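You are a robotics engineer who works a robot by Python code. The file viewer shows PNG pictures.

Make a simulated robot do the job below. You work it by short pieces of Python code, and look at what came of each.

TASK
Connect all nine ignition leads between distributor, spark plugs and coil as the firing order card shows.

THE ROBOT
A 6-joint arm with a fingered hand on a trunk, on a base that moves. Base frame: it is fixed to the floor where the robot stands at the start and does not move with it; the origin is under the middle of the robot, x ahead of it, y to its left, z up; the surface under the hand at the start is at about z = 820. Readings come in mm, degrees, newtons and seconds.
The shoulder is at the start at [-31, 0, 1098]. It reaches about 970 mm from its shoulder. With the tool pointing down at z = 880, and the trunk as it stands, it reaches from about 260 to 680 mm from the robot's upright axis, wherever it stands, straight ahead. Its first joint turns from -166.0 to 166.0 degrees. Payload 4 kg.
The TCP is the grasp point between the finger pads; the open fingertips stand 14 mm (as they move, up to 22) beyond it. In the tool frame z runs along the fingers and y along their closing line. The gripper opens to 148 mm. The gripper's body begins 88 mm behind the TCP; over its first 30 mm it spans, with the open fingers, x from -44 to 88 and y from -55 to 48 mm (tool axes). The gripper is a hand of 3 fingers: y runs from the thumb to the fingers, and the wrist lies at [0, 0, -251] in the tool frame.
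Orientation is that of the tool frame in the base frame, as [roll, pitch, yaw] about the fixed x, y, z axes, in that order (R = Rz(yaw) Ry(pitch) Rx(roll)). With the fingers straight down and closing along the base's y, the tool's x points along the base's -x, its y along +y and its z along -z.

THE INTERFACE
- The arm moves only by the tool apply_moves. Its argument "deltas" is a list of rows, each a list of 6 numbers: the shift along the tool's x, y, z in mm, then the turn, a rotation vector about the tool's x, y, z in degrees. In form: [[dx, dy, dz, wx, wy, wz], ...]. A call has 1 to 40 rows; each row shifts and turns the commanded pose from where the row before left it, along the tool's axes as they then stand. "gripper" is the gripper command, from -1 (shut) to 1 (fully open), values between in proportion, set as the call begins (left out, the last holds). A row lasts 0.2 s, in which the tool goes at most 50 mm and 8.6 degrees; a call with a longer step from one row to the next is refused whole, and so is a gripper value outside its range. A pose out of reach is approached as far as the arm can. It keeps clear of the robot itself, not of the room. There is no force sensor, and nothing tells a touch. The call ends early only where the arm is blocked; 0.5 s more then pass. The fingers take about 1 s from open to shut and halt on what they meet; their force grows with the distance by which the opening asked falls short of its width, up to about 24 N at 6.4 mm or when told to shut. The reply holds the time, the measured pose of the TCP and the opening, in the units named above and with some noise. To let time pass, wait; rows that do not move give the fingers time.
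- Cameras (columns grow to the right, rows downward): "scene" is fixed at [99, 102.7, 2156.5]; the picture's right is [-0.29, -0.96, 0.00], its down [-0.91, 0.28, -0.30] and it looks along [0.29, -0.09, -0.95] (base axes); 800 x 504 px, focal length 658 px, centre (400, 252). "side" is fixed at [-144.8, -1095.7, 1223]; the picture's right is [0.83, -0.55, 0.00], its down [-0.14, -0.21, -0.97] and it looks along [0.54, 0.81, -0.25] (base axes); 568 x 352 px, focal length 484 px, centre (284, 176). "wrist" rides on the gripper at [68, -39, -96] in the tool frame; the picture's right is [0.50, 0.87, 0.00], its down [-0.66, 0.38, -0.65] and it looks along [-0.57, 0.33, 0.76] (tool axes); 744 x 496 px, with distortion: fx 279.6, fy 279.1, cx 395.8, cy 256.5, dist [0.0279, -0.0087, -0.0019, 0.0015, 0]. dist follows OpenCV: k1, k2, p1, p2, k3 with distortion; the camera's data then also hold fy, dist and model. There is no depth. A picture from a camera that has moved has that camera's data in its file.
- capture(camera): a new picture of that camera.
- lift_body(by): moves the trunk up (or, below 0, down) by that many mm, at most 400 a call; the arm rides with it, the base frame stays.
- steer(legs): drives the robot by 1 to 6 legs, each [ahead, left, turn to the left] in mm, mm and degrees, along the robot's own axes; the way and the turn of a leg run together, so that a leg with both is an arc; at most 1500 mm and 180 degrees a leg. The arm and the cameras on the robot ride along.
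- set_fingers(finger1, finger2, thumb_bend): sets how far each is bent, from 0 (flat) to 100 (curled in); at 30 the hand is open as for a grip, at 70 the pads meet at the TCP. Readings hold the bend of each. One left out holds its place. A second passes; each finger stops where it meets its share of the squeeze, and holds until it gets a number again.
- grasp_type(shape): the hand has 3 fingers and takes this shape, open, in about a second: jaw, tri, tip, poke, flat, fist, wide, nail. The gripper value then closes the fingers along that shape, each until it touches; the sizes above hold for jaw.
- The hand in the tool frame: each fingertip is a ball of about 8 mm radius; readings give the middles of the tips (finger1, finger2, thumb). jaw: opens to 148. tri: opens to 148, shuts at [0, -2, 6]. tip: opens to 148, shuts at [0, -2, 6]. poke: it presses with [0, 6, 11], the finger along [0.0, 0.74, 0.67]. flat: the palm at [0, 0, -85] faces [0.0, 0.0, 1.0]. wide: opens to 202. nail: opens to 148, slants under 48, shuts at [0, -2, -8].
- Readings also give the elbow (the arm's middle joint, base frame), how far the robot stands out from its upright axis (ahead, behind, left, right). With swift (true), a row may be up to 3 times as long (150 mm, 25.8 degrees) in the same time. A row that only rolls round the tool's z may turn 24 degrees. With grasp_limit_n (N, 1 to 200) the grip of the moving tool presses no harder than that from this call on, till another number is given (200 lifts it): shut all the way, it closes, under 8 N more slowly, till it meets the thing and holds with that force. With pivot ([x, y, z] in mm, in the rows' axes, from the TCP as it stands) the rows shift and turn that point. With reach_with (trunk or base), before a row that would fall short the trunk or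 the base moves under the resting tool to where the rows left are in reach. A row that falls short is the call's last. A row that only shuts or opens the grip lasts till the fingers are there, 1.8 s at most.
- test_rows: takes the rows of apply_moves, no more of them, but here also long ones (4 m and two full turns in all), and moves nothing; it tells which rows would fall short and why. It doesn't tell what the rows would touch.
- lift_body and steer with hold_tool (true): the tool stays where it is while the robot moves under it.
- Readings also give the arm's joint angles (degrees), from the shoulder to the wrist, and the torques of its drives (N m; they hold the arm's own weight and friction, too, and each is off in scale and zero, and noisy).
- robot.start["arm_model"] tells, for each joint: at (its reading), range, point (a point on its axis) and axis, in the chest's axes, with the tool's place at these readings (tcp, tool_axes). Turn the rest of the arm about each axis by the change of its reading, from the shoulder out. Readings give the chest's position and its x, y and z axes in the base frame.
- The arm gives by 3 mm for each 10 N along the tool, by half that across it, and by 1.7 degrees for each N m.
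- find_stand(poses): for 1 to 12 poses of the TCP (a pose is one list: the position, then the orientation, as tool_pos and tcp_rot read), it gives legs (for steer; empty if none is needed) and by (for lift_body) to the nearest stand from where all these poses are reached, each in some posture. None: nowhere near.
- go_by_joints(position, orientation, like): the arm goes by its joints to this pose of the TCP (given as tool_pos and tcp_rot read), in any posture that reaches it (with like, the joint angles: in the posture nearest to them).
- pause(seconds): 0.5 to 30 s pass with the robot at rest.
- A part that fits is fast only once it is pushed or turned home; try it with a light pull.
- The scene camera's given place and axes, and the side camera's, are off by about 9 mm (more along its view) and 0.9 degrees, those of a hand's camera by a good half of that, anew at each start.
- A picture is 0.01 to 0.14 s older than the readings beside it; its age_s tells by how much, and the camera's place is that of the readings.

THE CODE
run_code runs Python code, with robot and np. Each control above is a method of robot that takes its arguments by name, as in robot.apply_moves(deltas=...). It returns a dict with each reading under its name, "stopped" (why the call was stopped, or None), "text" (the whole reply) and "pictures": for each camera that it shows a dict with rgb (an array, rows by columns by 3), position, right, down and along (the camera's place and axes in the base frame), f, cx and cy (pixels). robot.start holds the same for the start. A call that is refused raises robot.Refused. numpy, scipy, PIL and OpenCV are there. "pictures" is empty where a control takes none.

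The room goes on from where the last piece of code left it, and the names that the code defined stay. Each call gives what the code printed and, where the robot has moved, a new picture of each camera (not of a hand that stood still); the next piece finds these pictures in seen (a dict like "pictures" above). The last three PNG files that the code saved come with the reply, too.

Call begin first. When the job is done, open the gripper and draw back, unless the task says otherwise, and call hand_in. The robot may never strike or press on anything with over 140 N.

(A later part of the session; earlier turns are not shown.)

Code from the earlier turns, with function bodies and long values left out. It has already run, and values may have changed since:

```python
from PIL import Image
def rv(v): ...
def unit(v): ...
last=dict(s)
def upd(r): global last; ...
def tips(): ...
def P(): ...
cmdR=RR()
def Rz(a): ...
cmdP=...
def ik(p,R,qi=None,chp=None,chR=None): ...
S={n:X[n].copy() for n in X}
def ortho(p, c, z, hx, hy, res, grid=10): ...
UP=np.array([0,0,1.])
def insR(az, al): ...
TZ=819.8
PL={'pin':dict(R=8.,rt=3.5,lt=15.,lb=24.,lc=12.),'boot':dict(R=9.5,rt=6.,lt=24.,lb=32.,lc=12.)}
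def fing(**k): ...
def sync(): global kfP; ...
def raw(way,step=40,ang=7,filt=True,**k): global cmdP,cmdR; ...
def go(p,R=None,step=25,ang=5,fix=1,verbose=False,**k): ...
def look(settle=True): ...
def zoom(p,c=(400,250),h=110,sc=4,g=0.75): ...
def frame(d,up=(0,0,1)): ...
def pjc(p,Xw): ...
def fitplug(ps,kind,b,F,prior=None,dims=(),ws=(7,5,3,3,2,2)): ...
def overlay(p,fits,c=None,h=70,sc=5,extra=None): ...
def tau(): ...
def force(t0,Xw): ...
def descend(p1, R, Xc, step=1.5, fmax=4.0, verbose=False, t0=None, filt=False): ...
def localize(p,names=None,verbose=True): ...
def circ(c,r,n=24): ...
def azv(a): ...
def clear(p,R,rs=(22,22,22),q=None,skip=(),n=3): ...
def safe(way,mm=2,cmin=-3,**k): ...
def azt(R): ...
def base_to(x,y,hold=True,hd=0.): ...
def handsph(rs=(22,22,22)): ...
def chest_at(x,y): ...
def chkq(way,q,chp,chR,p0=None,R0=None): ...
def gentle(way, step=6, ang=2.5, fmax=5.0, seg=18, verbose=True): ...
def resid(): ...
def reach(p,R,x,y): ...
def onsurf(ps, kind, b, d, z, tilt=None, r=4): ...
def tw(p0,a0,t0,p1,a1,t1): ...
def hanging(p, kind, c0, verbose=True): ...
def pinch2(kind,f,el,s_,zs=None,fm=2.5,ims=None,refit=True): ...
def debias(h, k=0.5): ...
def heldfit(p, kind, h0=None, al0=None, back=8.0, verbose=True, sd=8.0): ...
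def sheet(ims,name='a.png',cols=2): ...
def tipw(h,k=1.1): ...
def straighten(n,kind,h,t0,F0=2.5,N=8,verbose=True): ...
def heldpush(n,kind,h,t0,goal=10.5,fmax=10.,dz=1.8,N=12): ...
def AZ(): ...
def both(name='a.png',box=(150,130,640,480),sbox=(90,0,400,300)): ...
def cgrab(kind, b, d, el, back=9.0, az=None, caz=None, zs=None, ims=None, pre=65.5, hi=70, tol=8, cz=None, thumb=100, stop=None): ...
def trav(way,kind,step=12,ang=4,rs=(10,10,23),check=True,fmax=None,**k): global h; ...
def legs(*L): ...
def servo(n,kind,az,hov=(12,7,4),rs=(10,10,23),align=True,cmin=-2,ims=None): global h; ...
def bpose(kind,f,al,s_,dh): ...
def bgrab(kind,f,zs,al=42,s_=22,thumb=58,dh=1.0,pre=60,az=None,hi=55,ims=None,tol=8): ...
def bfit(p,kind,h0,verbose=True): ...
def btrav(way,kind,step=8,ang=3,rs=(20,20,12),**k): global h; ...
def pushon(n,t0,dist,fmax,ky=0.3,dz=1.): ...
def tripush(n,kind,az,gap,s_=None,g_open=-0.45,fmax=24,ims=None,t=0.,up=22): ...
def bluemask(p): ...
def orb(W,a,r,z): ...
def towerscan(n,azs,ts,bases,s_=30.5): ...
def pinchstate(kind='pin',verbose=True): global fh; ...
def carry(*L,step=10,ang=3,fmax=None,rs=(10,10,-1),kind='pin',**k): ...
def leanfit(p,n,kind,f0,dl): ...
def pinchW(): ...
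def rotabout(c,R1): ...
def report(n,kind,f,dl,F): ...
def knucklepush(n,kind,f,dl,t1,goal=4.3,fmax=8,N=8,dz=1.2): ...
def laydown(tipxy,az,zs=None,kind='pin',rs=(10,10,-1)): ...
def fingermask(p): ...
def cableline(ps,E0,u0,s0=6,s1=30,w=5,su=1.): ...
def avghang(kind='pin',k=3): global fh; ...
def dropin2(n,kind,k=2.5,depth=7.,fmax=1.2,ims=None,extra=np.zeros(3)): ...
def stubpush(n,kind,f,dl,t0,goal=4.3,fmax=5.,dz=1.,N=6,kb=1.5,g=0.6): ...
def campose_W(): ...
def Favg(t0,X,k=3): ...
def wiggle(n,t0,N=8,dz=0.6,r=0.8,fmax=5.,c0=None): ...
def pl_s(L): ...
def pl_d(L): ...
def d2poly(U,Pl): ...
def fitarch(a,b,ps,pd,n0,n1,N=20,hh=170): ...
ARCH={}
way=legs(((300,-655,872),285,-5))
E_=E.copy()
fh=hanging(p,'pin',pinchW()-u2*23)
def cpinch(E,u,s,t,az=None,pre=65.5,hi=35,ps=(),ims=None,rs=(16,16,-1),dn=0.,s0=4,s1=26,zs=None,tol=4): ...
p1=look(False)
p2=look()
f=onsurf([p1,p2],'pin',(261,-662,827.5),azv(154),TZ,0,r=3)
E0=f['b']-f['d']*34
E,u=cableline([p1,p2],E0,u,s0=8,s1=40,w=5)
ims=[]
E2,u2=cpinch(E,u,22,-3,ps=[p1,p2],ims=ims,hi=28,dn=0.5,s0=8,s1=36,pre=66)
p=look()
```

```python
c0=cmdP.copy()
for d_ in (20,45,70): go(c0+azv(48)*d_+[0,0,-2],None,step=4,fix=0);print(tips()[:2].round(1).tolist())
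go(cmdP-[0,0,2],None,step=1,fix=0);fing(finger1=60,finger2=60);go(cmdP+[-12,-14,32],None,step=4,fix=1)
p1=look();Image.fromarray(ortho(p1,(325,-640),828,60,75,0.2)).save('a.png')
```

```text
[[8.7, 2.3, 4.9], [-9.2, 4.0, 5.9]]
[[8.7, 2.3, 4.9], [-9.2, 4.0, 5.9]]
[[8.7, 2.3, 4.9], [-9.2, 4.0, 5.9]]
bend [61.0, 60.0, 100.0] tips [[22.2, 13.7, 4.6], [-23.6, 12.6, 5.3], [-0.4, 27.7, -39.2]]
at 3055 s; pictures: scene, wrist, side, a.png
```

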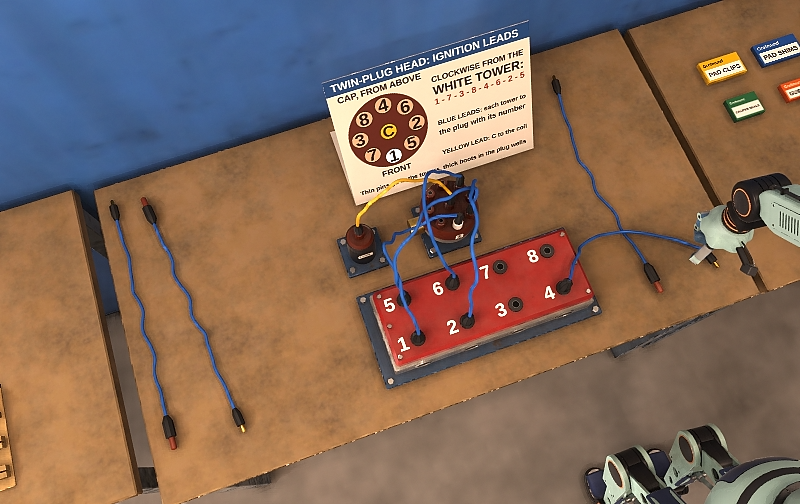

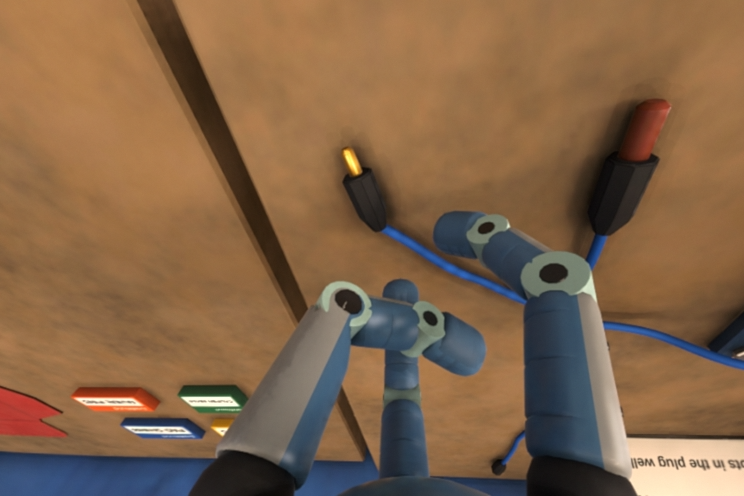

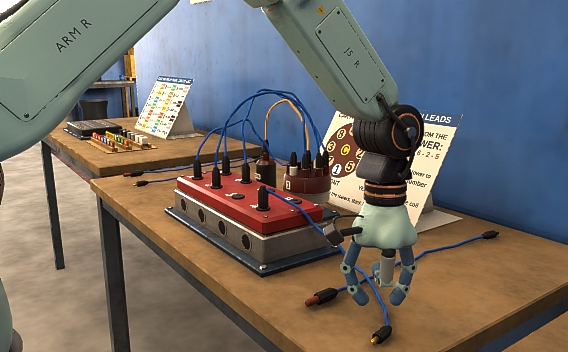

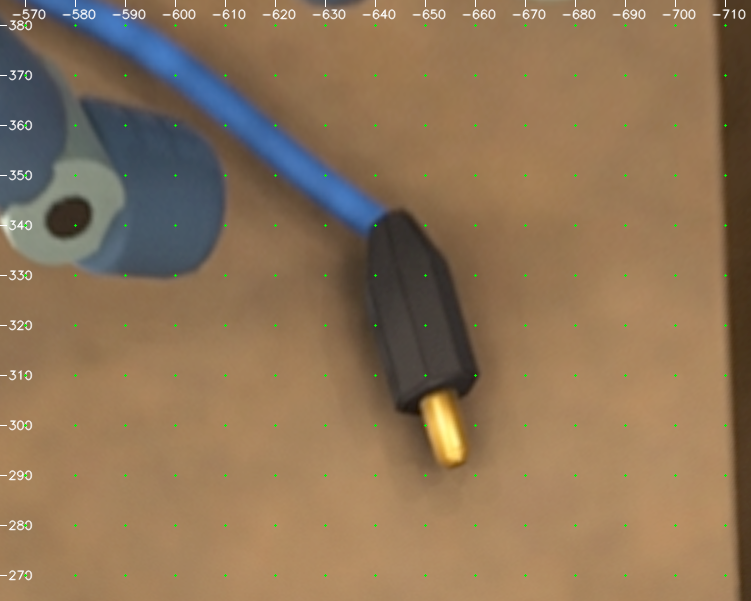

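```python
fing(finger1=55,finger2=55);go(np.array([352,-630,868.]),insR(275,-5),step=5,ang=4,fix=1);p2=look()
f=onsurf([p1,p2],'pin',(306,-652,827.5),azv(195),TZ,0,r=3);E0=f['b']-f['d']*34;print(E0)
E,u=cableline([p1,p2],E0,unit(azv(50)+UP*0.0),s0=6,s1=26,w=5)
ims=[];E2,u2=cpinch(E,u,10.3,-3,ps=[p1,p2],ims=ims,hi=28,dn=0.5,s0=5,s1=22,pre=66)
go(cmdP+[0,0,6],None,step=1,fix=0);p=look();print(tips());ims.append(zoom(p,(390,240),55,4));sheet(ims)
```

```text
bend [55.0, 55.0, 100.0] tips [[31.2, 18.2, 5.7], [-31.3, 17.9, 6.1], [0.3, 29.1, -38.5]]
fit [ 305.4  -652.18  828.48] [-0.96 -0.27  0.02] az -164.5 tilt 1.4 roll 1 275 348 0.27
[ 338.15 -643.09  827.64]
cable: E [ 337.95 -642.91  827.89] u [ 0.61  0.79 -0.02] az to plug 232.4 rise -0.9 obs [11, 11] rms 0.15
bend [65.0, 65.0, 100.0] tips [[14.2, 8.0, 6.4], [-13.5, 7.9, 5.8], [0.3, 29.1, -38.5]]
{'q': [7.0, 37.0, 0.0, 97.0, -2.0, 39.0, -58.0], 'margin': 50.1, 'err': 0.0, 'jump': 6.3, 'clear': [(0.2, 'table', 'finger'), (202.6, 'head', 'finger'), (273.7, 'plug w4', 'wrist')]}
cable: E [ 338.11 -643.05  827.24] u [0.6  0.8  0.01] az to plug 233.1 rise 0.6 obs [9, 9, 4] rms 0.57
down False [-0.2   0.83  2.27] left 0.0
[ 1.76 -0.31  2.09]
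bend [69.0, 70.0, 100.0] tips [[9.2, 3.9, 6.5], [-9.5, 2.5, 5.3], [0.1, 28.4, -41.1]]
gap 18.8 [0.85 1.17 1.98]
[[  7.8   2.6   5.5]
 [-10.4   0.8   5.6]
 [ -0.1  27.9 -40.8]]
at 3078 s; pictures: scene, wrist, side, a.png
```

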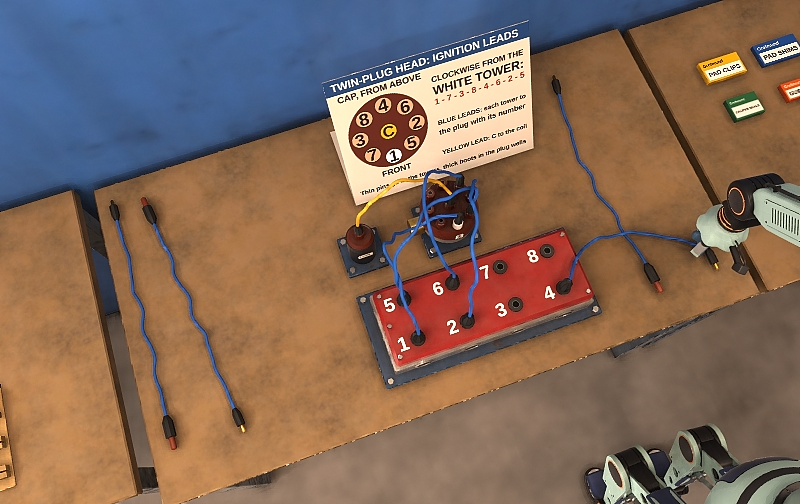

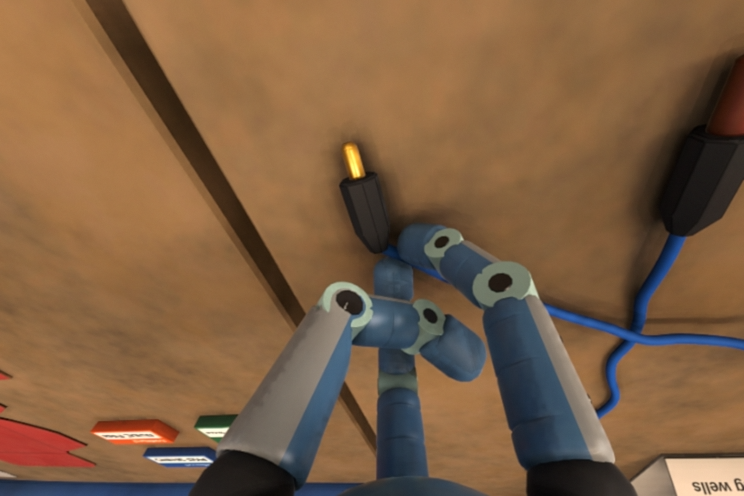

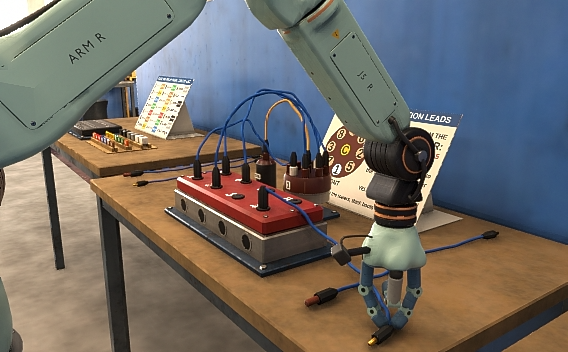

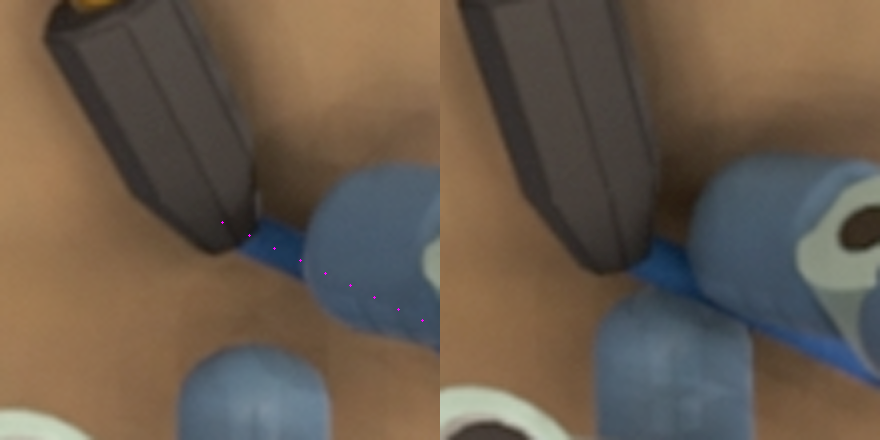

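```python
go(cmdP+[0,0,18],None,step=3,fix=0);go(cmdP+[4,-6,50],None,step=6,fix=0);upd(robot.pause(seconds=1))
p=look();fh=hanging(p,'pin',pinchW()-u2*8);fh['eT']=cmdR.T@(fh['end']-cmdP);print(tips());Image.fromarray(overlay(p,fh,c=(390,235),h=55,sc=6)).save('a.png')
def simq(way,q,base,dz,p0,R0):
    c,cR_=chest_at(*base);c=c+[0,0,dz];q0_,e=ik(p0,R0,np.array(q,float),c,cR_);return chkq(way,q0_,c,cR_,p0,R0)
for dz in (0,100,200):
    for base in ((-50,-430),(0,-430),(-50,-300)):
        for t_ in (0,-15):
            P0=np.array([500,-430,1280.]);w_=tw(P0,300,t_,P0,70,t_);print(dz,base,t_,simq(w_,[0,20,0,60,0,90,-120],base,dz,P0,insR(300,t_)))
```

```text
hang: tip [ 341.8  -656.02  855.  ] d [-0.03 -0.04 -1.  ] end [ 343.25 -654.24  905.24] end-pinch [ -6.05 -11.35   2.84] 106 111 0.21
[[  8.8   2.5   7.1]
 [-10.4   0.8   5.6]
 [ -0.4  26.1 -41.2]]
0 (-50, -430) 0 {'q': [-0.0, 36.0, 0.0, 17.0, -0.0, 118.0, 110.0], 'margin': -2.719518731753766, 'err': 0.022217805004761698, 'jump': 9.583728585338221}
0 (-50, -430) -15 {'q': [-7.0, 41.0, 0.0, 10.0, -19.0, 123.0, -84.0], 'margin': np.float64(-8.005810820908579), 'err': np.float64(6.3119550764838435), 'jump': np.float64(14.534253910235556)}
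0 (0, -430) 0 {'q': [-0.0, 18.0, 0.0, 50.0, -0.0, 103.0, 110.0], 'margin': 12.130624170249718, 'err': 0.02235909913027491, 'jump': 9.583792077422572}
0 (0, -430) -15 {'q': [-2.0, 37.0, 0.0, 18.0, -5.0, 131.0, -15.0], 'margin': np.float64(-15.628997461216244), 'err': np.float64(5.4856598784688195), 'jump': np.float64(10.074762183872718)}
0 (-50, -300) 0 {'q': [14.0, 44.0, 0.0, 2.0, 3.0, 125.0, -123.0], 'margin': np.float64(-9.504992071631705), 'err': np.float64(9.774060372461511), 'jump': np.float64(9.583621095954499)}
0 (-50, -300) -15 {'q': [7.0, 35.0, 0.0, 23.0, -15.0, 115.0, -85.0], 'margin': np.float64(0.36447247924239434), 'err': np.float64(12.213549445728292), 'jump': np.float64(9.450871049445126)}
100 (-50, -430) 0 {'q': [-0.0, 24.0, 0.0, 57.0, -0.0, 90.0, 110.0], 'margin': 25.09751479004622, 'err': 0.023421511036227357, 'jump': 9.583755828463524}
100 (-50, -430) -15 {'q': [7.0, 20.0, 0.0, 65.0, 16.0, 83.0, 102.0], 'margin': -5.3051726196396345, 'err': 0.03296250786953871, 'jump': 9.587388104508118}
100 (0, -430) 0 {'q': [-0.0, 14.0, 0.0, 73.0, -0.0, 84.0, 110.0], 'margin': 30.852059122171596, 'err': 0.025418996596382235, 'jump': 9.583814808334566}
100 (0, -430) -15 {'q': [7.0, 11.0, 0.0, 79.0, 16.0, 78.0, 100.0], 'margin': 9.431496755672725, 'err': 0.0034834732694387967, 'jump': 9.604668312797813}
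100 (-50, -300) 0 {'q': [14.0, 27.0, 0.0, 52.0, 2.0, 92.0, 96.0], 'margin': 22.783426012861185, 'err': 0.02289886236828441, 'jump': 9.583734715020881}
100 (-50, -300) -15 {'q': [12.0, 45.0, 0.0, 20.0, -3.0, 120.0, -18.0], 'margin': np.float64(-7.260652969216437), 'err': np.float64(7.930257585356339), 'jump': np.float64(14.389938365473983)}
200 (-50, -430) 0 {'q': [-0.0, 25.0, 0.0, 73.0, -0.0, 74.0, 110.0], 'margin': 41.21600720924954, 'err': 0.026721600708301794, 'jump': 9.583776873890983}
200 (-50, -430) -15 {'q': [6.0, 22.0, 0.0, 79.0, 17.0, 68.0, 97.0], 'margin': 17.544948349326162, 'err': 0.0038993329533921163, 'jump': 9.571821007118743}
200 (0, -430) 0 {'q': [-0.0, 16.0, 0.0, 86.0, -0.0, 69.0, 110.0], 'margin': 46.36293300826037, 'err': 0.029130526781248535, 'jump': 9.58383814169656}
200 (0, -430) -15 {'q': [7.0, 14.0, 0.0, 91.0, 18.0, 64.0, 95.0], 'margin': 25.657684989193356, 'err': 0.004201255210642798, 'jump': 9.65992144720272}
200 (-50, -300) 0 {'q': [13.0, 27.0, 0.0, 68.0, 2.0, 76.0, 96.0], 'margin': 39.36690727822294, 'err': 0.02605126181919943, 'jump': 9.583741342149267}
200 (-50, -300) -15 {'q': [20.0, 27.0, 0.0, 71.0, 19.0, 75.0, 85.0], 'margin': 14.09556005562726, 'err': 0.005398270266110162, 'jump': 10.334821901609956}
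at 3084 s; pictures: scene, wrist, side, a.png
```

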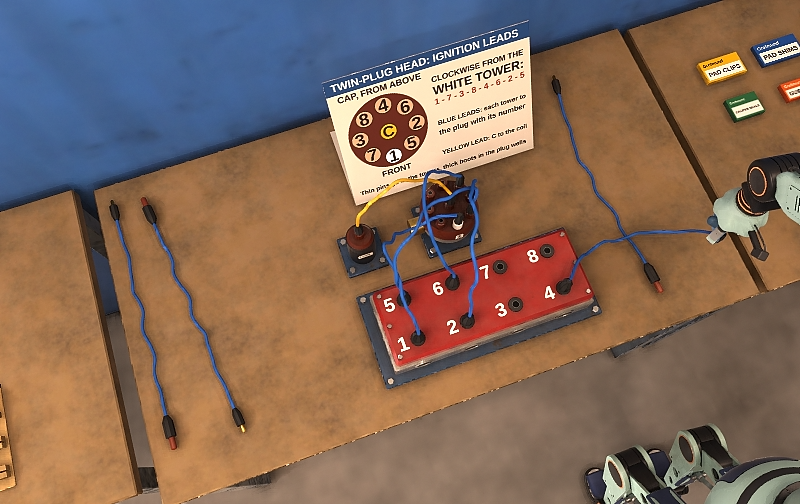

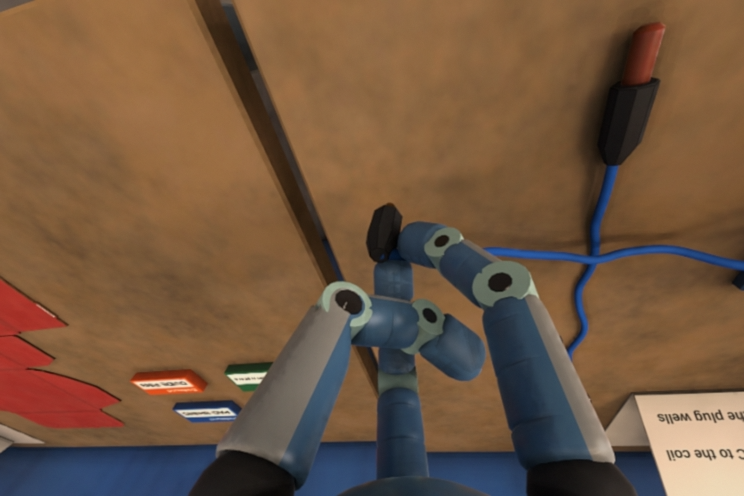

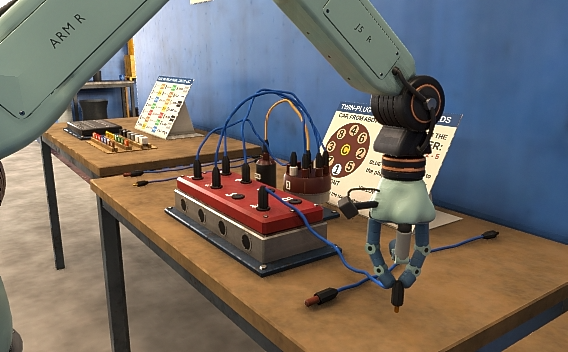

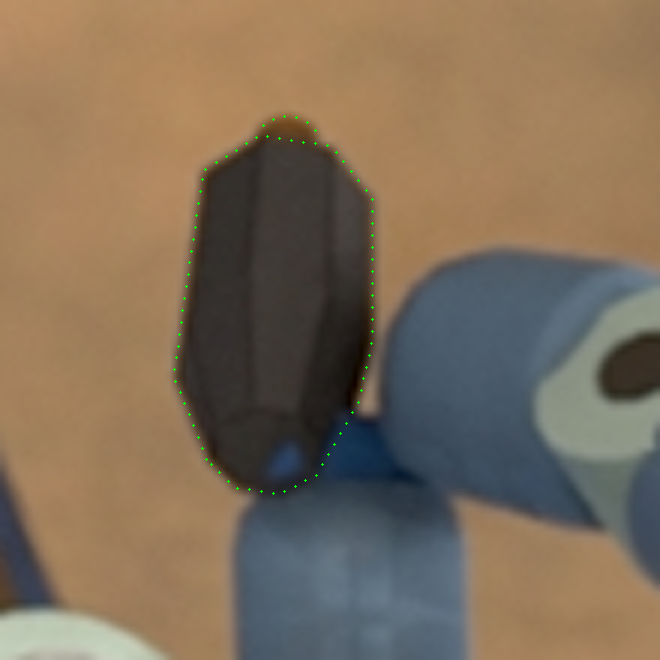

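```python
carry(((380,-650,1000),255,-3),((420,-600,1110),275,-5))
base_to(-40,-450)
r=upd(robot.lift_body(by=120,hold_tool=True));sync();print(r['stopped'],r['chest position'],r['chest axes'],r['joint angles'],cmdP,P())
p,g=pinchstate()
```

```text
{'q': [2.0, 28.0, 0.0, 63.0, -5.0, 80.0, -96.0], 'margin': 34.8, 'err': 0.0, 'jump': 5.8, 'clear': [(97.5, 'table', 'finger'), (242.0, 'head', 'finger'), (285.1, 'plug w4', 'finger')]}
az 255 al 106 yaw -11 len 12.0 d [ 0.02 -0.04] 102 gap 18.3 res 0.1
az 275 al 116 yaw -3 len 11.8 d [ 0.1  -0.18] 104 gap 18.3 res 0.2
base [-37.6, -450.1, -0.1] None []
None [-74.8, -450.2, 1168.8] [[0.9975, -0.004, -0.0703], [0.004, 1.0, 0.0], [0.0703, -0.0003, 0.9975]] [15.9, 16.6, 0.0, 100.9, -4.0, 57.0, -109.4] [ 421.28 -602.22 1106.91] [ 420.1 -602.4 1107.1]
az 275 al 116 yaw -4 len 11.8 d [ 0.09 -0.18] 107 gap 18.3 res 0.4
at 3101 s; pictures: scene, wrist, side
```

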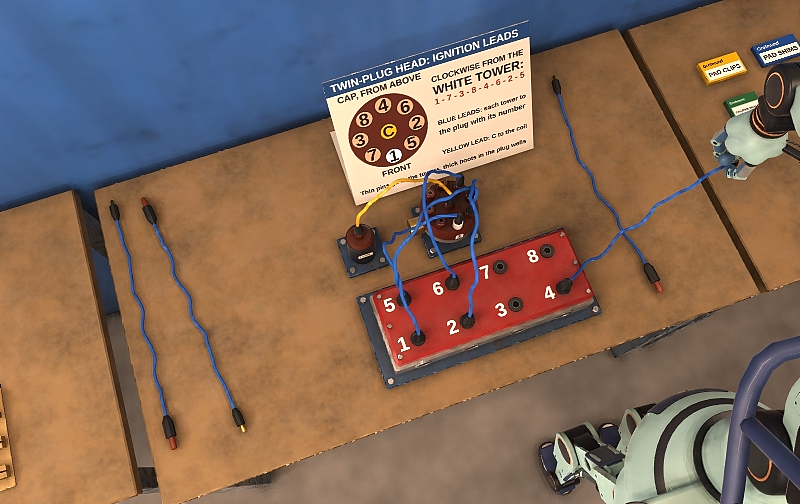

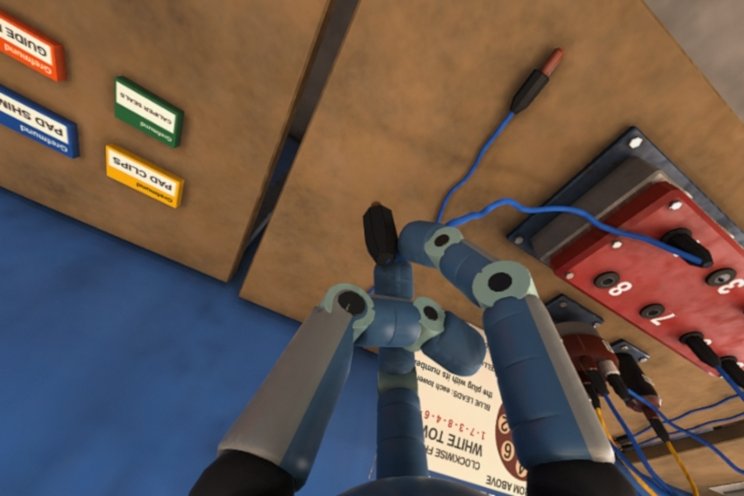

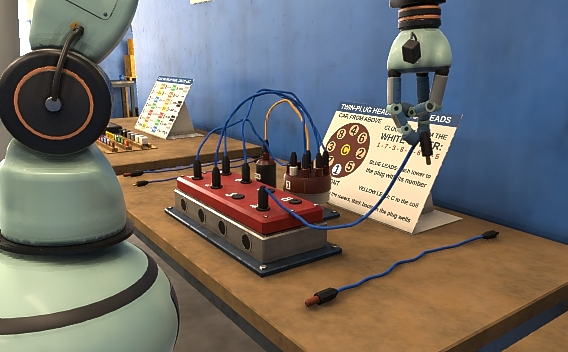

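```python
def chest_at(x,y):
    bx,by,_=last['robot x, y, heading'];c=np.array(last['chest position'],float);return c+[x-bx,y-by,0],np.array(last['chest axes']).T
P0=np.array([455,-415,1318.]);way=legs(((445,-520,1230),285,-5),(P0,290,0));print(safe(way+tw(P0,290,0,P0,70,0),rs=(10,10,-1)))
for w in way: go(*w,step=8,ang=3,fix=0);print(tips()[:2].round(1).tolist(),resid())
p=look();Image.fromarray(zoom(p,(395,255),70,5)).save('a.png')
```

```text
{'q': [-5.0, 15.0, 0.0, 68.0, -0.0, 93.0, 114.0], 'margin': 21.6, 'err': 0.0, 'jump': 6.9, 'clear': [(290.3, 'table', 'finger'), (297.8, 'head', 'finger'), (316.4, 'plug w4', 'finger')]}
[[8.8, 2.5, 7.1], [-9.3, 0.5, 5.3]] 0.3889501838162274
[[8.8, 2.5, 7.1], [-9.3, 0.5, 5.3]] 0.37560895807006434
at 3110 s; pictures: scene, wrist, side, a.png
```

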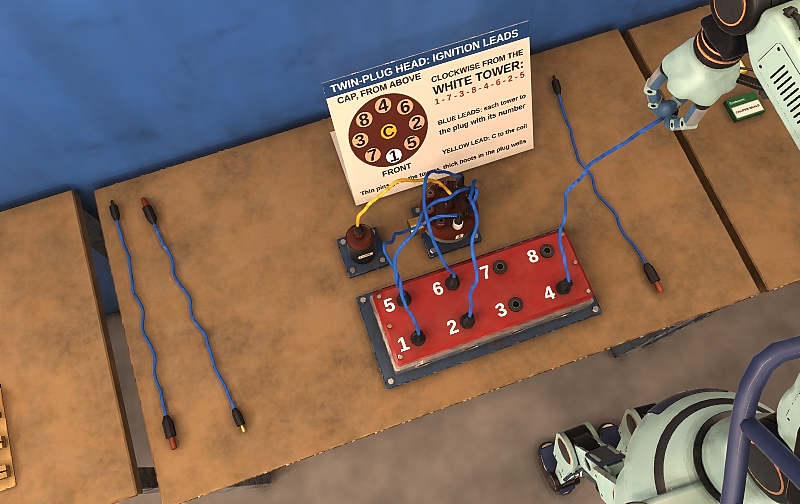

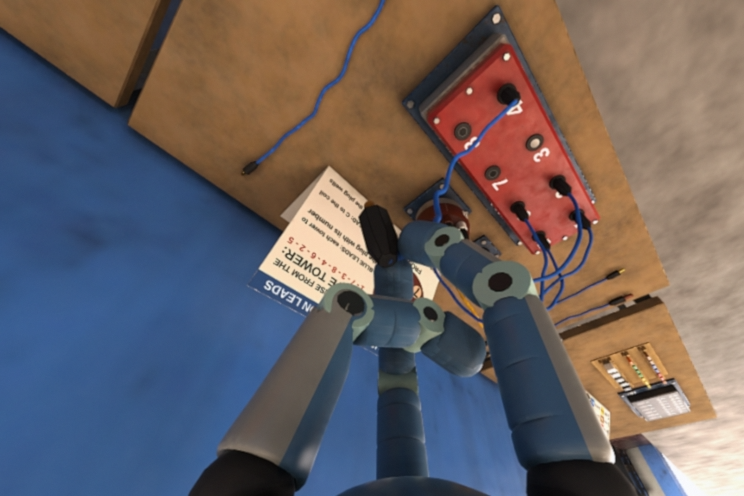

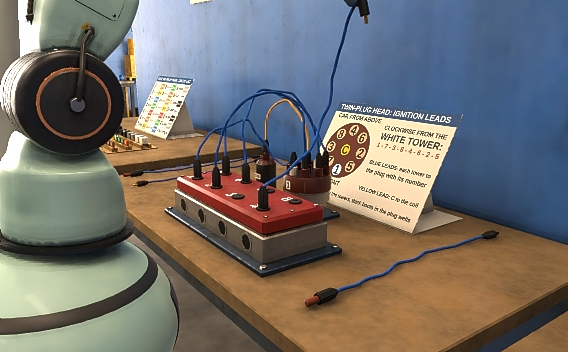

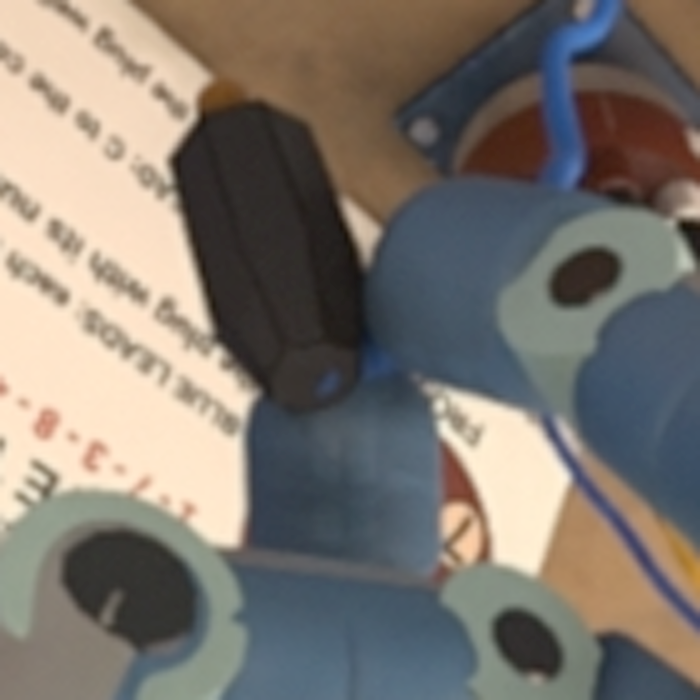

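```python
ims=[]
for az_ in (260,230,200,170,140,110,80):
    go(P0,insR(az_,0),step=8,ang=5,fix=0);T=tips();g_=np.linalg.norm(T[0]-T[1]);print(az_,T[:2].round(1).tolist(),'gap %.1f'%g_,'res %.1f'%resid())
    if az_ in (200,140,80) or g_<16.3: ims.append(zoom(look(False),(400,250),70,3))
    if g_<16.3: break
sheet(ims,cols=3)
```

```text
260 [[8.8, 2.5, 7.1], [-9.3, 0.5, 5.3]] gap 18.3 res 0.3
230 [[8.8, 2.5, 7.1], [-9.3, 0.4, 4.9]] gap 18.4 res 0.2
200 [[8.8, 2.5, 7.1], [-9.3, 0.4, 4.9]] gap 18.4 res 0.3
170 [[8.8, 2.5, 7.1], [-9.3, 0.4, 4.9]] gap 18.4 res 0.5
140 [[8.8, 2.5, 7.1], [-9.3, 0.4, 4.9]] gap 18.4 res 0.6
110 [[8.8, 2.5, 7.1], [-9.3, 0.4, 4.9]] gap 18.4 res 0.8
80 [[8.8, 2.5, 7.1], [-10.1, 1.5, 4.9]] gap 19.1 res 0.4
at 3122 s; pictures: scene, wrist, side, a.png
```

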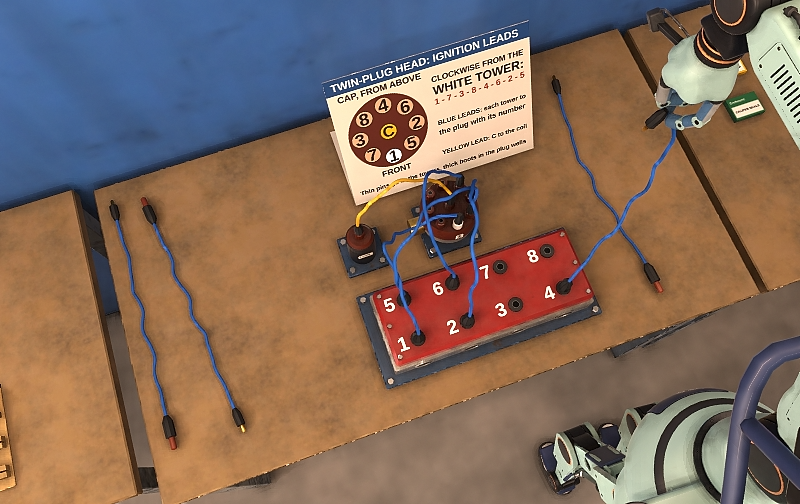

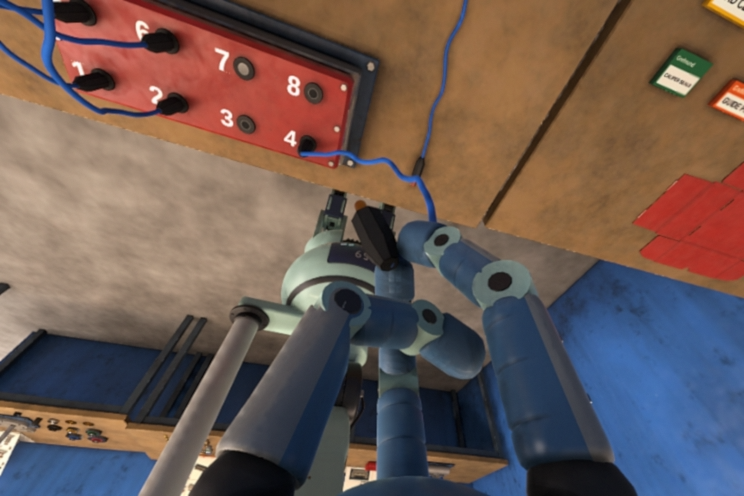

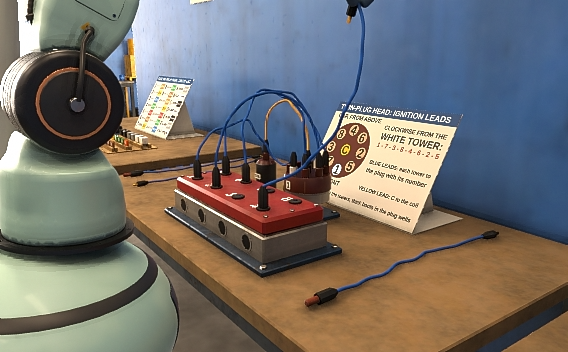

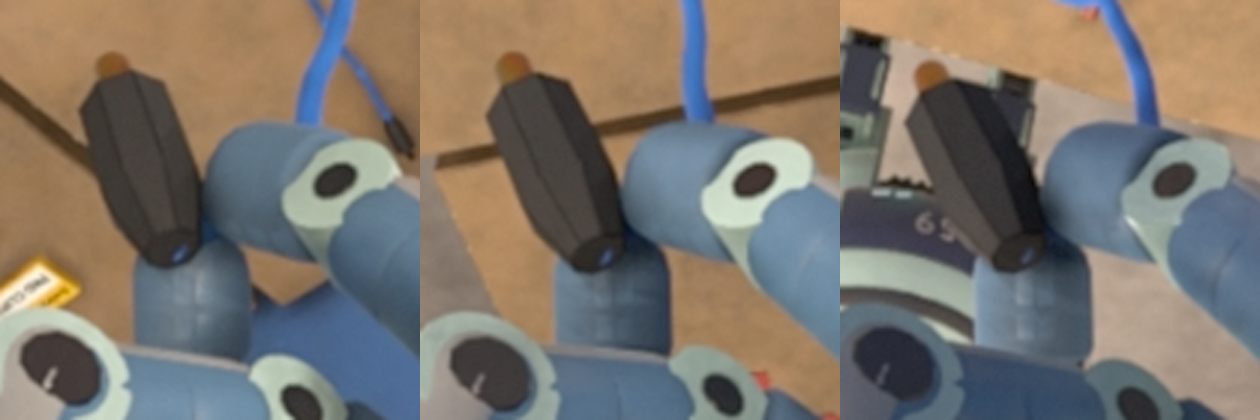

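```python
def archclear(p,R,rs=(10,10,-1)):
    H=handsph(rs);Q=p+H[:,:3]@R.T;r=H[:,3];nm=['f1']*14+['f2']*14+['th']*14+['palm']*4+['cam']*2;out=[]
    for k,X in ARCH.items():
        A,B=X[:-1],X[1:];D_=B-A;t=np.clip(((Q[:,None]-A)*D_).sum(-1)/(D_*D_).sum(-1),0,1);d=np.linalg.norm(Q[:,None]-(A+t[...,None]*D_),axis=-1).min(1)-r-2.7;i=np.argmin(d);out.append((int(round(d[i])),k,nm[i]))
    return sorted(out)[:3]
n='T4'
for az_ in (40,55,70,85):
    for t_ in (0,15,25):
        R_=insR(az_,t_);pp=S[n]+[0,0,42]-azv(az_)*11-R_@np.array([0,4,6.]);print(az_,t_,clear(pp,R_,(10,10,-1),n=2),archclear(pp,R_),[(y,(reach(pp,R_,-10,y) or [-1])[0]) for y in (-150,-50,50)])
```

```text
40 0 [(0.9, 'plug T6', 'finger'), (7.5, 'plug TC', 'finger')] [(-7, '6', 'th'), (-5, 'Y', 'f2'), (21, '2', 'th')] [(-150, 31), (-50, 41), (50, 50)]
40 15 [(3.5, 'plug T6', 'finger'), (11.1, 'plug TC', 'finger')] [(-7, 'Y', 'f2'), (-4, '6', 'f2'), (34, '2', 'th')] [(-150, 25), (-50, 33), (50, 37)]
40 25 [(4.4, 'plug T6', 'finger'), (12.7, 'plug TC', 'finger')] [(-10, 'Y', 'f2'), (1, '6', 'th'), (40, '2', 'f1')] [(-150, 22), (-50, 25), (50, 25)]
55 0 [(5.3, 'plug T6', 'finger'), (6.8, 'plug TC', 'finger')] [(-2, '6', 'th'), (3, 'Y', 'f2'), (23, '2', 'f2')] [(-150, 46), (-50, 56), (50, 52)]
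55 15 [(6.6, 'plug T6', 'finger'), (9.5, 'plug TC', 'finger')] [(-10, '6', 'f2'), (0, 'Y', 'f2'), (35, '2', 'th')] [(-150, 37), (-50, 43), (50, 43)]
55 25 [(7.2, 'plug T6', 'finger'), (11.1, 'plug TC', 'finger')] [(-3, 'Y', 'f2'), (0, '6', 'f2'), (39, '2', 'f2')] [(-150, 29), (-50, 34), (50, 35)]
70 0 [(9.5, 'plug TC', 'finger'), (9.6, 'plug T6', 'finger')] [(2, '6', 'th'), (10, 'Y', 'f2'), (13, '2', 'f2')] [(-150, 57), (-50, 56), (50, 52)]
70 15 [(9.8, 'plug T6', 'finger'), (10.7, 'plug TC', 'finger')] [(-4, '6', 'f2'), (8, 'Y', 'f2'), (26, '2', 'f2')] [(-150, 46), (-50, 49), (50, 49)]
70 25 [(9.9, 'plug T6', 'finger'), (11.4, 'plug TC', 'finger')] [(-7, '6', 'f2'), (4, 'Y', 'f2'), (34, '2', 'f2')] [(-150, 38), (-50, 42), (50, 45)]
85 0 [(5.1, 'plug T6', 'finger'), (15.1, 'plug TC', 'finger')] [(-2, '6', 'f2'), (4, '2', 'f2'), (18, 'Y', 'f2')] [(-150, 56), (-50, 55), (50, 52)]
85 15 [(6.5, 'plug T6', 'finger'), (14.3, 'plug TC', 'finger')] [(-3, '6', 'f2'), (15, 'Y', 'f2'), (16, '2', 'f2')] [(-150, 52), (-50, 55), (50, 55)]
85 25 [(7.1, 'plug T6', 'finger'), (13.7, 'plug TC', 'finger')] [(-12, '6', 'f2'), (9, 'Y', 'f2'), (24, '2', 'f2')] [(-150, 47), (-50, 52), (50, 55)]
at 3122 s; pictures: none, as the robot has not moved
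```

```python
def freefit(p,kind,f0,verbose=True):
    # plug on a free joint near the pinch, any lean; tracked in tool axes
    m=PL[kind];L=m['lb']+m['lc'];out=[];e0=p['tp']+p['tR']@f0['eT'];d0=f0['d']
    pr=lambda b,F:[*((F[:,2]-d0)/0.25),*((b-F[:,2]*L-e0)/4)]
    for dd in [d0,-UP]+[rv(w)@d0 for w in ([12,0,0],[-12,0,0],[0,12,0],[0,-12,0])]:
        for de in (0,-3):
            try: out.append(fitplug(p,kind,e0+dd*L+UP*de,frame(dd),pr,ws=(7,5,3,2,2)))
            except Exception as ex: pass
    f=max(out,key=lambda f:f['n']-30*f['rms']);f['end']=f['b']-f['d']*L;f['eT']=p['tR'].T@(f['end']-p['tp'])
    if verbose: print('az %.0f'%AZ(),'d',f['d'].round(2),'stub',(f['end']-pinchW()).round(1),f['n'],'gap %.1f'%np.linalg.norm(tips()[0]-tips()[1]),'res %.1f'%resid())
    return f
def carry2(*L,step=8,ang=3,fmax=3.,kind='pin',**k):
    global fh
    way=legs(*L);print(safe(way,rs=(10,10,-1),**k),[archclear(*w)[0] for w in way])
    for w in way:
        assert gentle([w],step=step,ang=ang,fmax=fmax,seg=25,verbose=False);p=look();g=freefit(p,kind,fh)
        if g['n']>45: fh=g
        assert np.linalg.norm(tips()[0]-tips()[1])>16.3,'cable lost'
    return p
fh['d']=unit(-UP+azv(80)*0.45);fh=freefit(look(False),'pin',fh)
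p=carry2(((510,-330,1265),78,0));base_to(-20,-130)
p=carry2(((585,-245,1170),78,3),((618,-180,1085),78,6))
Image.fromarray(overlay(p,fh,c=(395,250),h=100,sc=4)).save('a.png')
```

```text
az 80 d [-0.02  0.38 -0.92] stub [0.9 8.2 7.5] 96 gap 19.1 res 0.4
{'q': [-13.0, 26.0, 0.0, 59.0, -1.0, 91.0, 115.0], 'margin': 22.2, 'err': 0.0, 'jump': 2.6, 'clear': [(274.8, 'wall', 'cam'), (292.4, 'plug T2', 'finger'), (295.1, 'plug T5', 'finger')]} [(221, '2', 'f2')]
az 78 d [-0.02  0.33 -0.94] stub [0.9 9.3 7.1] 98 gap 18.2 res 0.2
base [-17.1, -127.9, -0.8] None []
{'q': [2.0, 44.0, 0.0, 57.0, -6.0, 76.0, 101.0], 'margin': 25.4, 'err': 0.0, 'jump': 1.9, 'clear': [(74.3, 'plug T6', 'finger'), (85.0, 'plug T2', 'finger'), (95.6, 'plug TC', 'finger')]} [(116, '2', 'f2'), (54, '6', 'f2')]
az 78 d [-0.01  0.32 -0.95] stub [0.2 8.7 6.3] 120 gap 18.2 res 0.1
az 78 d [-0.01  0.25 -0.97] stub [ 0.2 10.1  6.6] 107 gap 17.2 res 0.1
at 3150 s; pictures: scene, wrist, side, a.png
```

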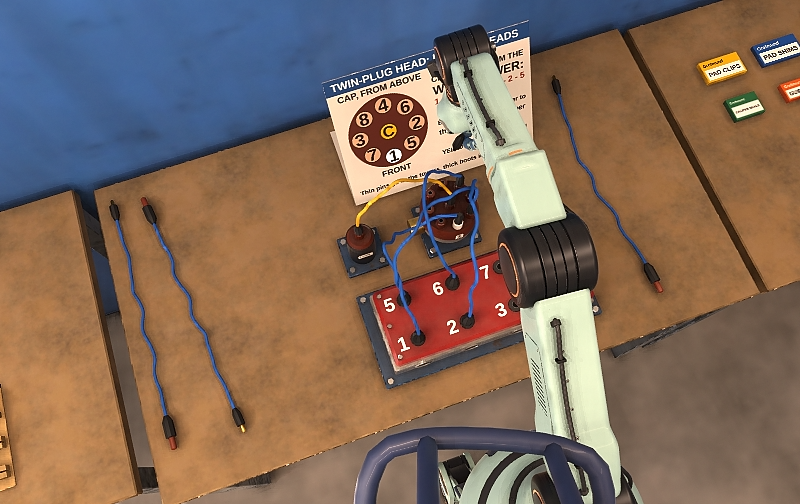

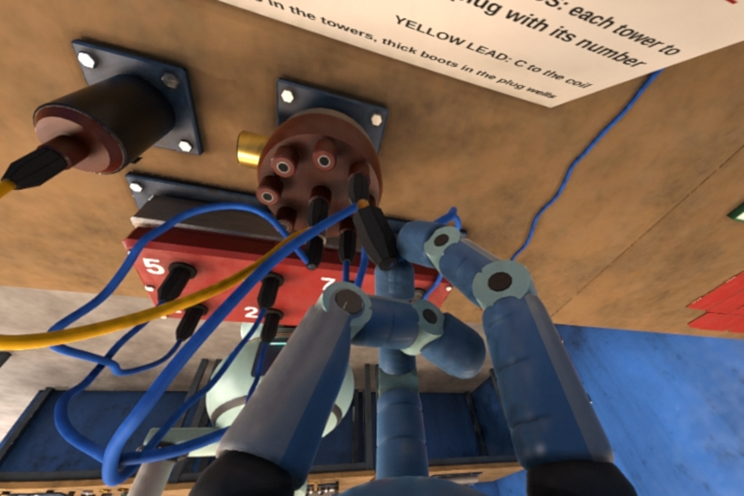

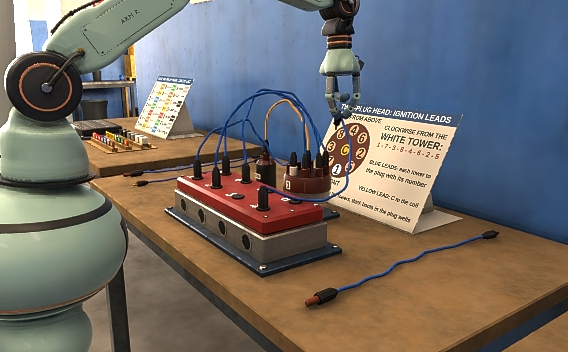

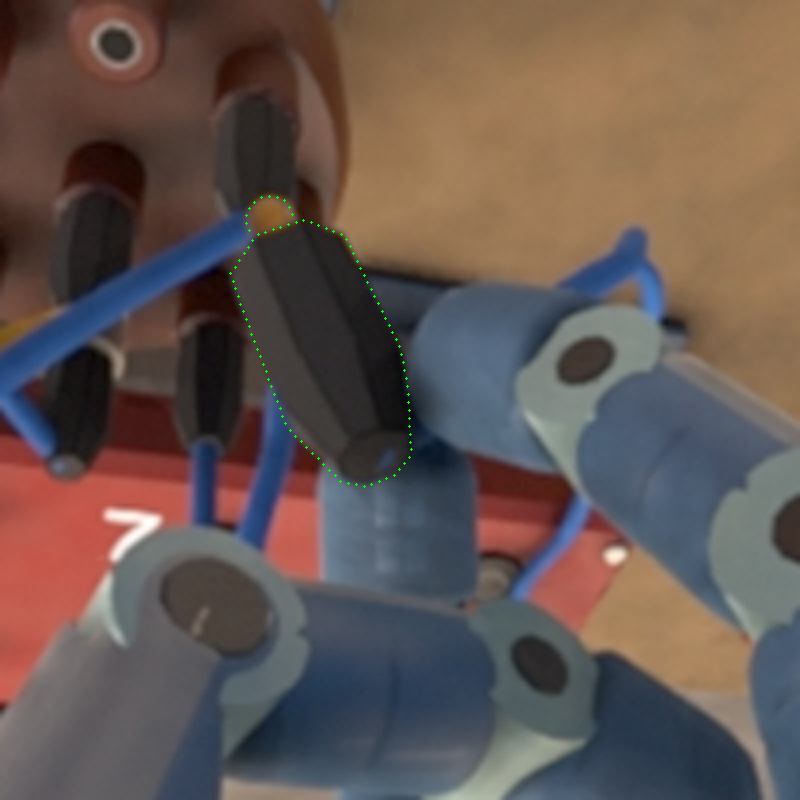

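```python
def offs(az,t):
    R1=insR(az,t);return R1@cmdR.T@(fh['end']-cmdP)+Rz(az-azt(cmdR)[0])@fh['d']*50.3
p=carry2((S[n]+[14,-4,40]-offs(88,8),88,8),step=5)
p=carry2((S[n]+[5,0,16]-offs(88,8),88,8),step=4,cmin=-4)
dl=localize(p);print(fh['tip']-S[n]);Image.fromarray(overlay(p,fh,c=(385,235),h=70,sc=6,extra=circ(S[n]-dl,4))).save('a.png')
```

```text
{'q': [-1.0, 44.0, 0.0, 64.0, -9.0, 68.0, 96.0], 'margin': 42.7, 'err': 0.0, 'jump': 4.1, 'clear': [(32.0, 'plug T6', 'finger'), (53.0, 'plug T2', 'finger'), (57.5, 'plug TC', 'finger')]} [(21, '6', 'f2')]
az 88 d [-0.05  0.21 -0.98] stub [-0.3 10.2  6.8] 92 gap 18.7 res 0.1
{'q': [-2.0, 44.0, 0.0, 68.0, -9.0, 64.0, 97.0], 'margin': 51.0, 'err': 0.0, 'jump': 3.8, 'clear': [(7.5, 'plug T6', 'finger'), (32.3, 'plug T2', 'finger'), (35.9, 'plug TC', 'finger')]} [(1, '6', 'f2')]
az 88 d [-0.04  0.2  -0.98] stub [-0.4 10.8  7.2] 81 gap 18.7 res 0.2
rings [('T4', [-0.6, 0.8]), ('T8', [-0.5, 0.8])] -> true minus believed [ 0.48 -0.79 -0.04]
[ 4.77  0.1  15.76]
at 3157 s; pictures: scene, wrist, side, a.png
```

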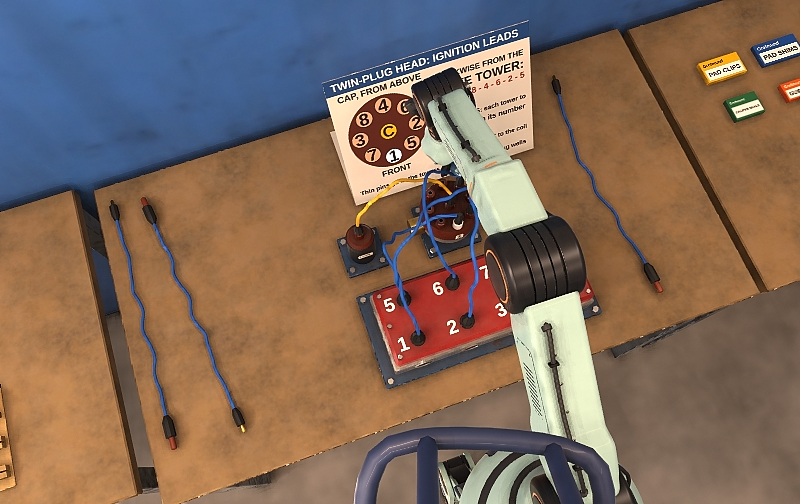

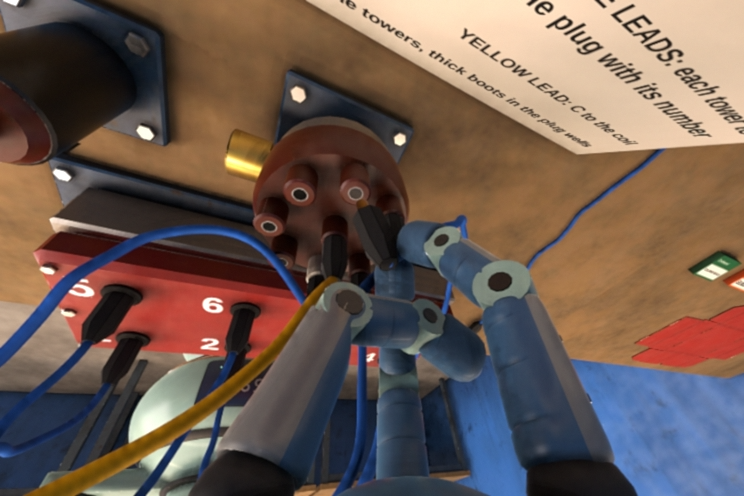

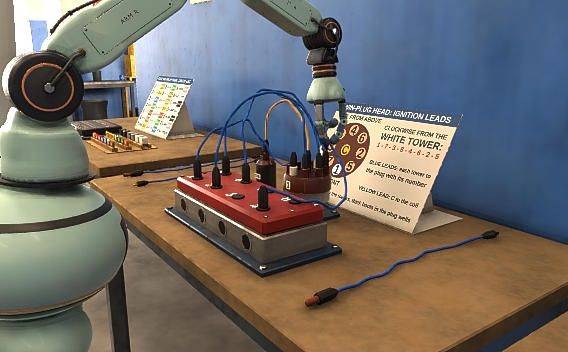

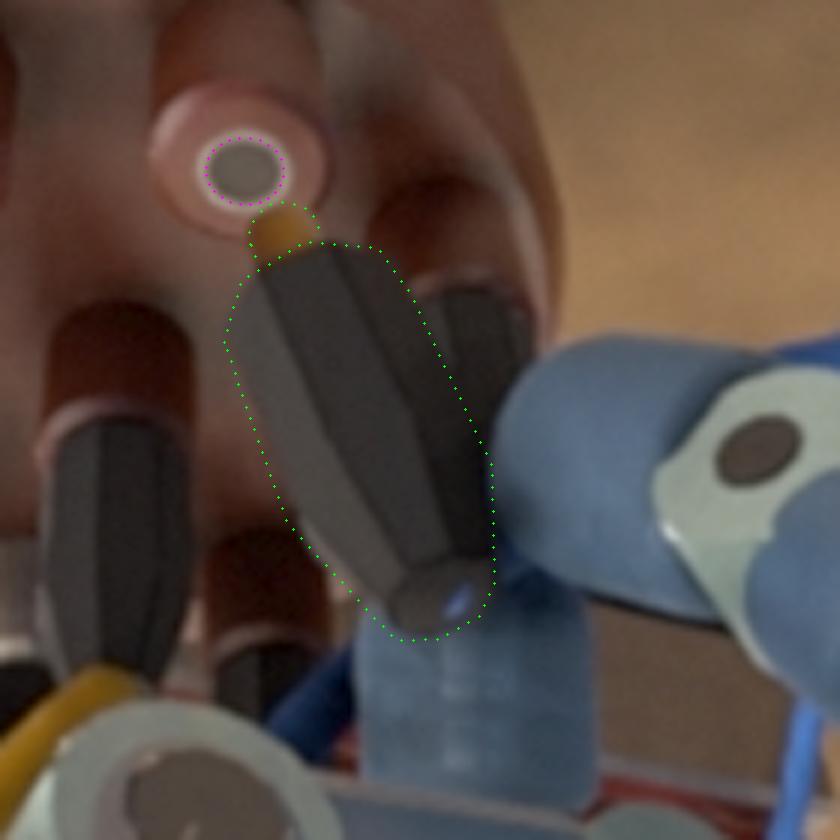

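```python
def tipfree(p,k=2.): return fh['tip']-unit(fh['tip']-p['position'])*k
R1=insR(82,8);go(S[n]+[2,0,11]-offs(82,8),R1,step=2,ang=1.5,fix=0);ims=[]
for z in (6,3):
    p=look();fh=freefit(p,'pin',fh);dl=localize(p,verbose=False);tg=S[n]-dl;e=tg+[0,0,z]-tipfree(p);print('move',e.round(1),'dl',dl.round(1));assert np.linalg.norm(e)<12
    go(cmdP+e,None,step=1.5,fix=0)
p=look();fh=freefit(p,'pin',fh);dl=localize(p,verbose=False);tg=S[n]-dl;e=tg-tipfree(p);print('left',e.round(1));ims.append(overlay(p,fh,c=pjc(p,tg[None]+[0,0,12])[0],h=40,sc=6,extra=circ(tg,4)))
raw([(cmdP+np.r_[e[:2]*0.8,0],None)],1,1,filt=False);t0=tau();log=[]
for i in range(int(round(-e[2]+3.5))):
    raw([(cmdP-[0,0,1.],None)],1,1,filt=False);F=force(t0,tg+[0,0,40]);log.append(F.round(1).tolist())
    if F[2]>1.2 or np.linalg.norm(F[:2])>1.5: break
print(log);p=look();fh=freefit(p,'pin',fh);print(tipfree(p)-tg);ims.append(overlay(p,[],c=pjc(p,tg[None]+[0,0,12])[0],h=40,sc=6,extra=circ(tg,4)));sheet(ims)
```

```text
az 82 d [-0.    0.21 -0.98] stub [-0.4  9.5  6.8] 99 gap 18.9 res 0.5
move [-4.8 -0.4 -7.1] dl [ 0.6  0.  -0.3]
az 82 d [ 0.01  0.22 -0.98] stub [0.4 9.6 8.7] 114 gap 18.9 res 0.8
move [-0.7 -0.4 -4.3] dl [ 0.4 -0.5 -0.1]
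az 82 d [ 0.    0.06 -1.  ] stub [ 1.7 12.7  8.1] 91 gap 18.4 res 0.1
left [-1.   3.5 -2.2]
[[-0.5, 0.4, 0.4], [0.1, 0.7, -0.3], [-0.4, 0.8, 0.1], [-0.5, 0.7, 0.7], [-0.4, 0.4, 1.8]]
az 82 d [-0.01  0.16 -0.99] stub [-3.3 12.4  7. ] 108 gap 16.5 res 0.7
[-0.25  0.96 -2.41]
at 3168 s; pictures: scene, wrist, side, a.png
```

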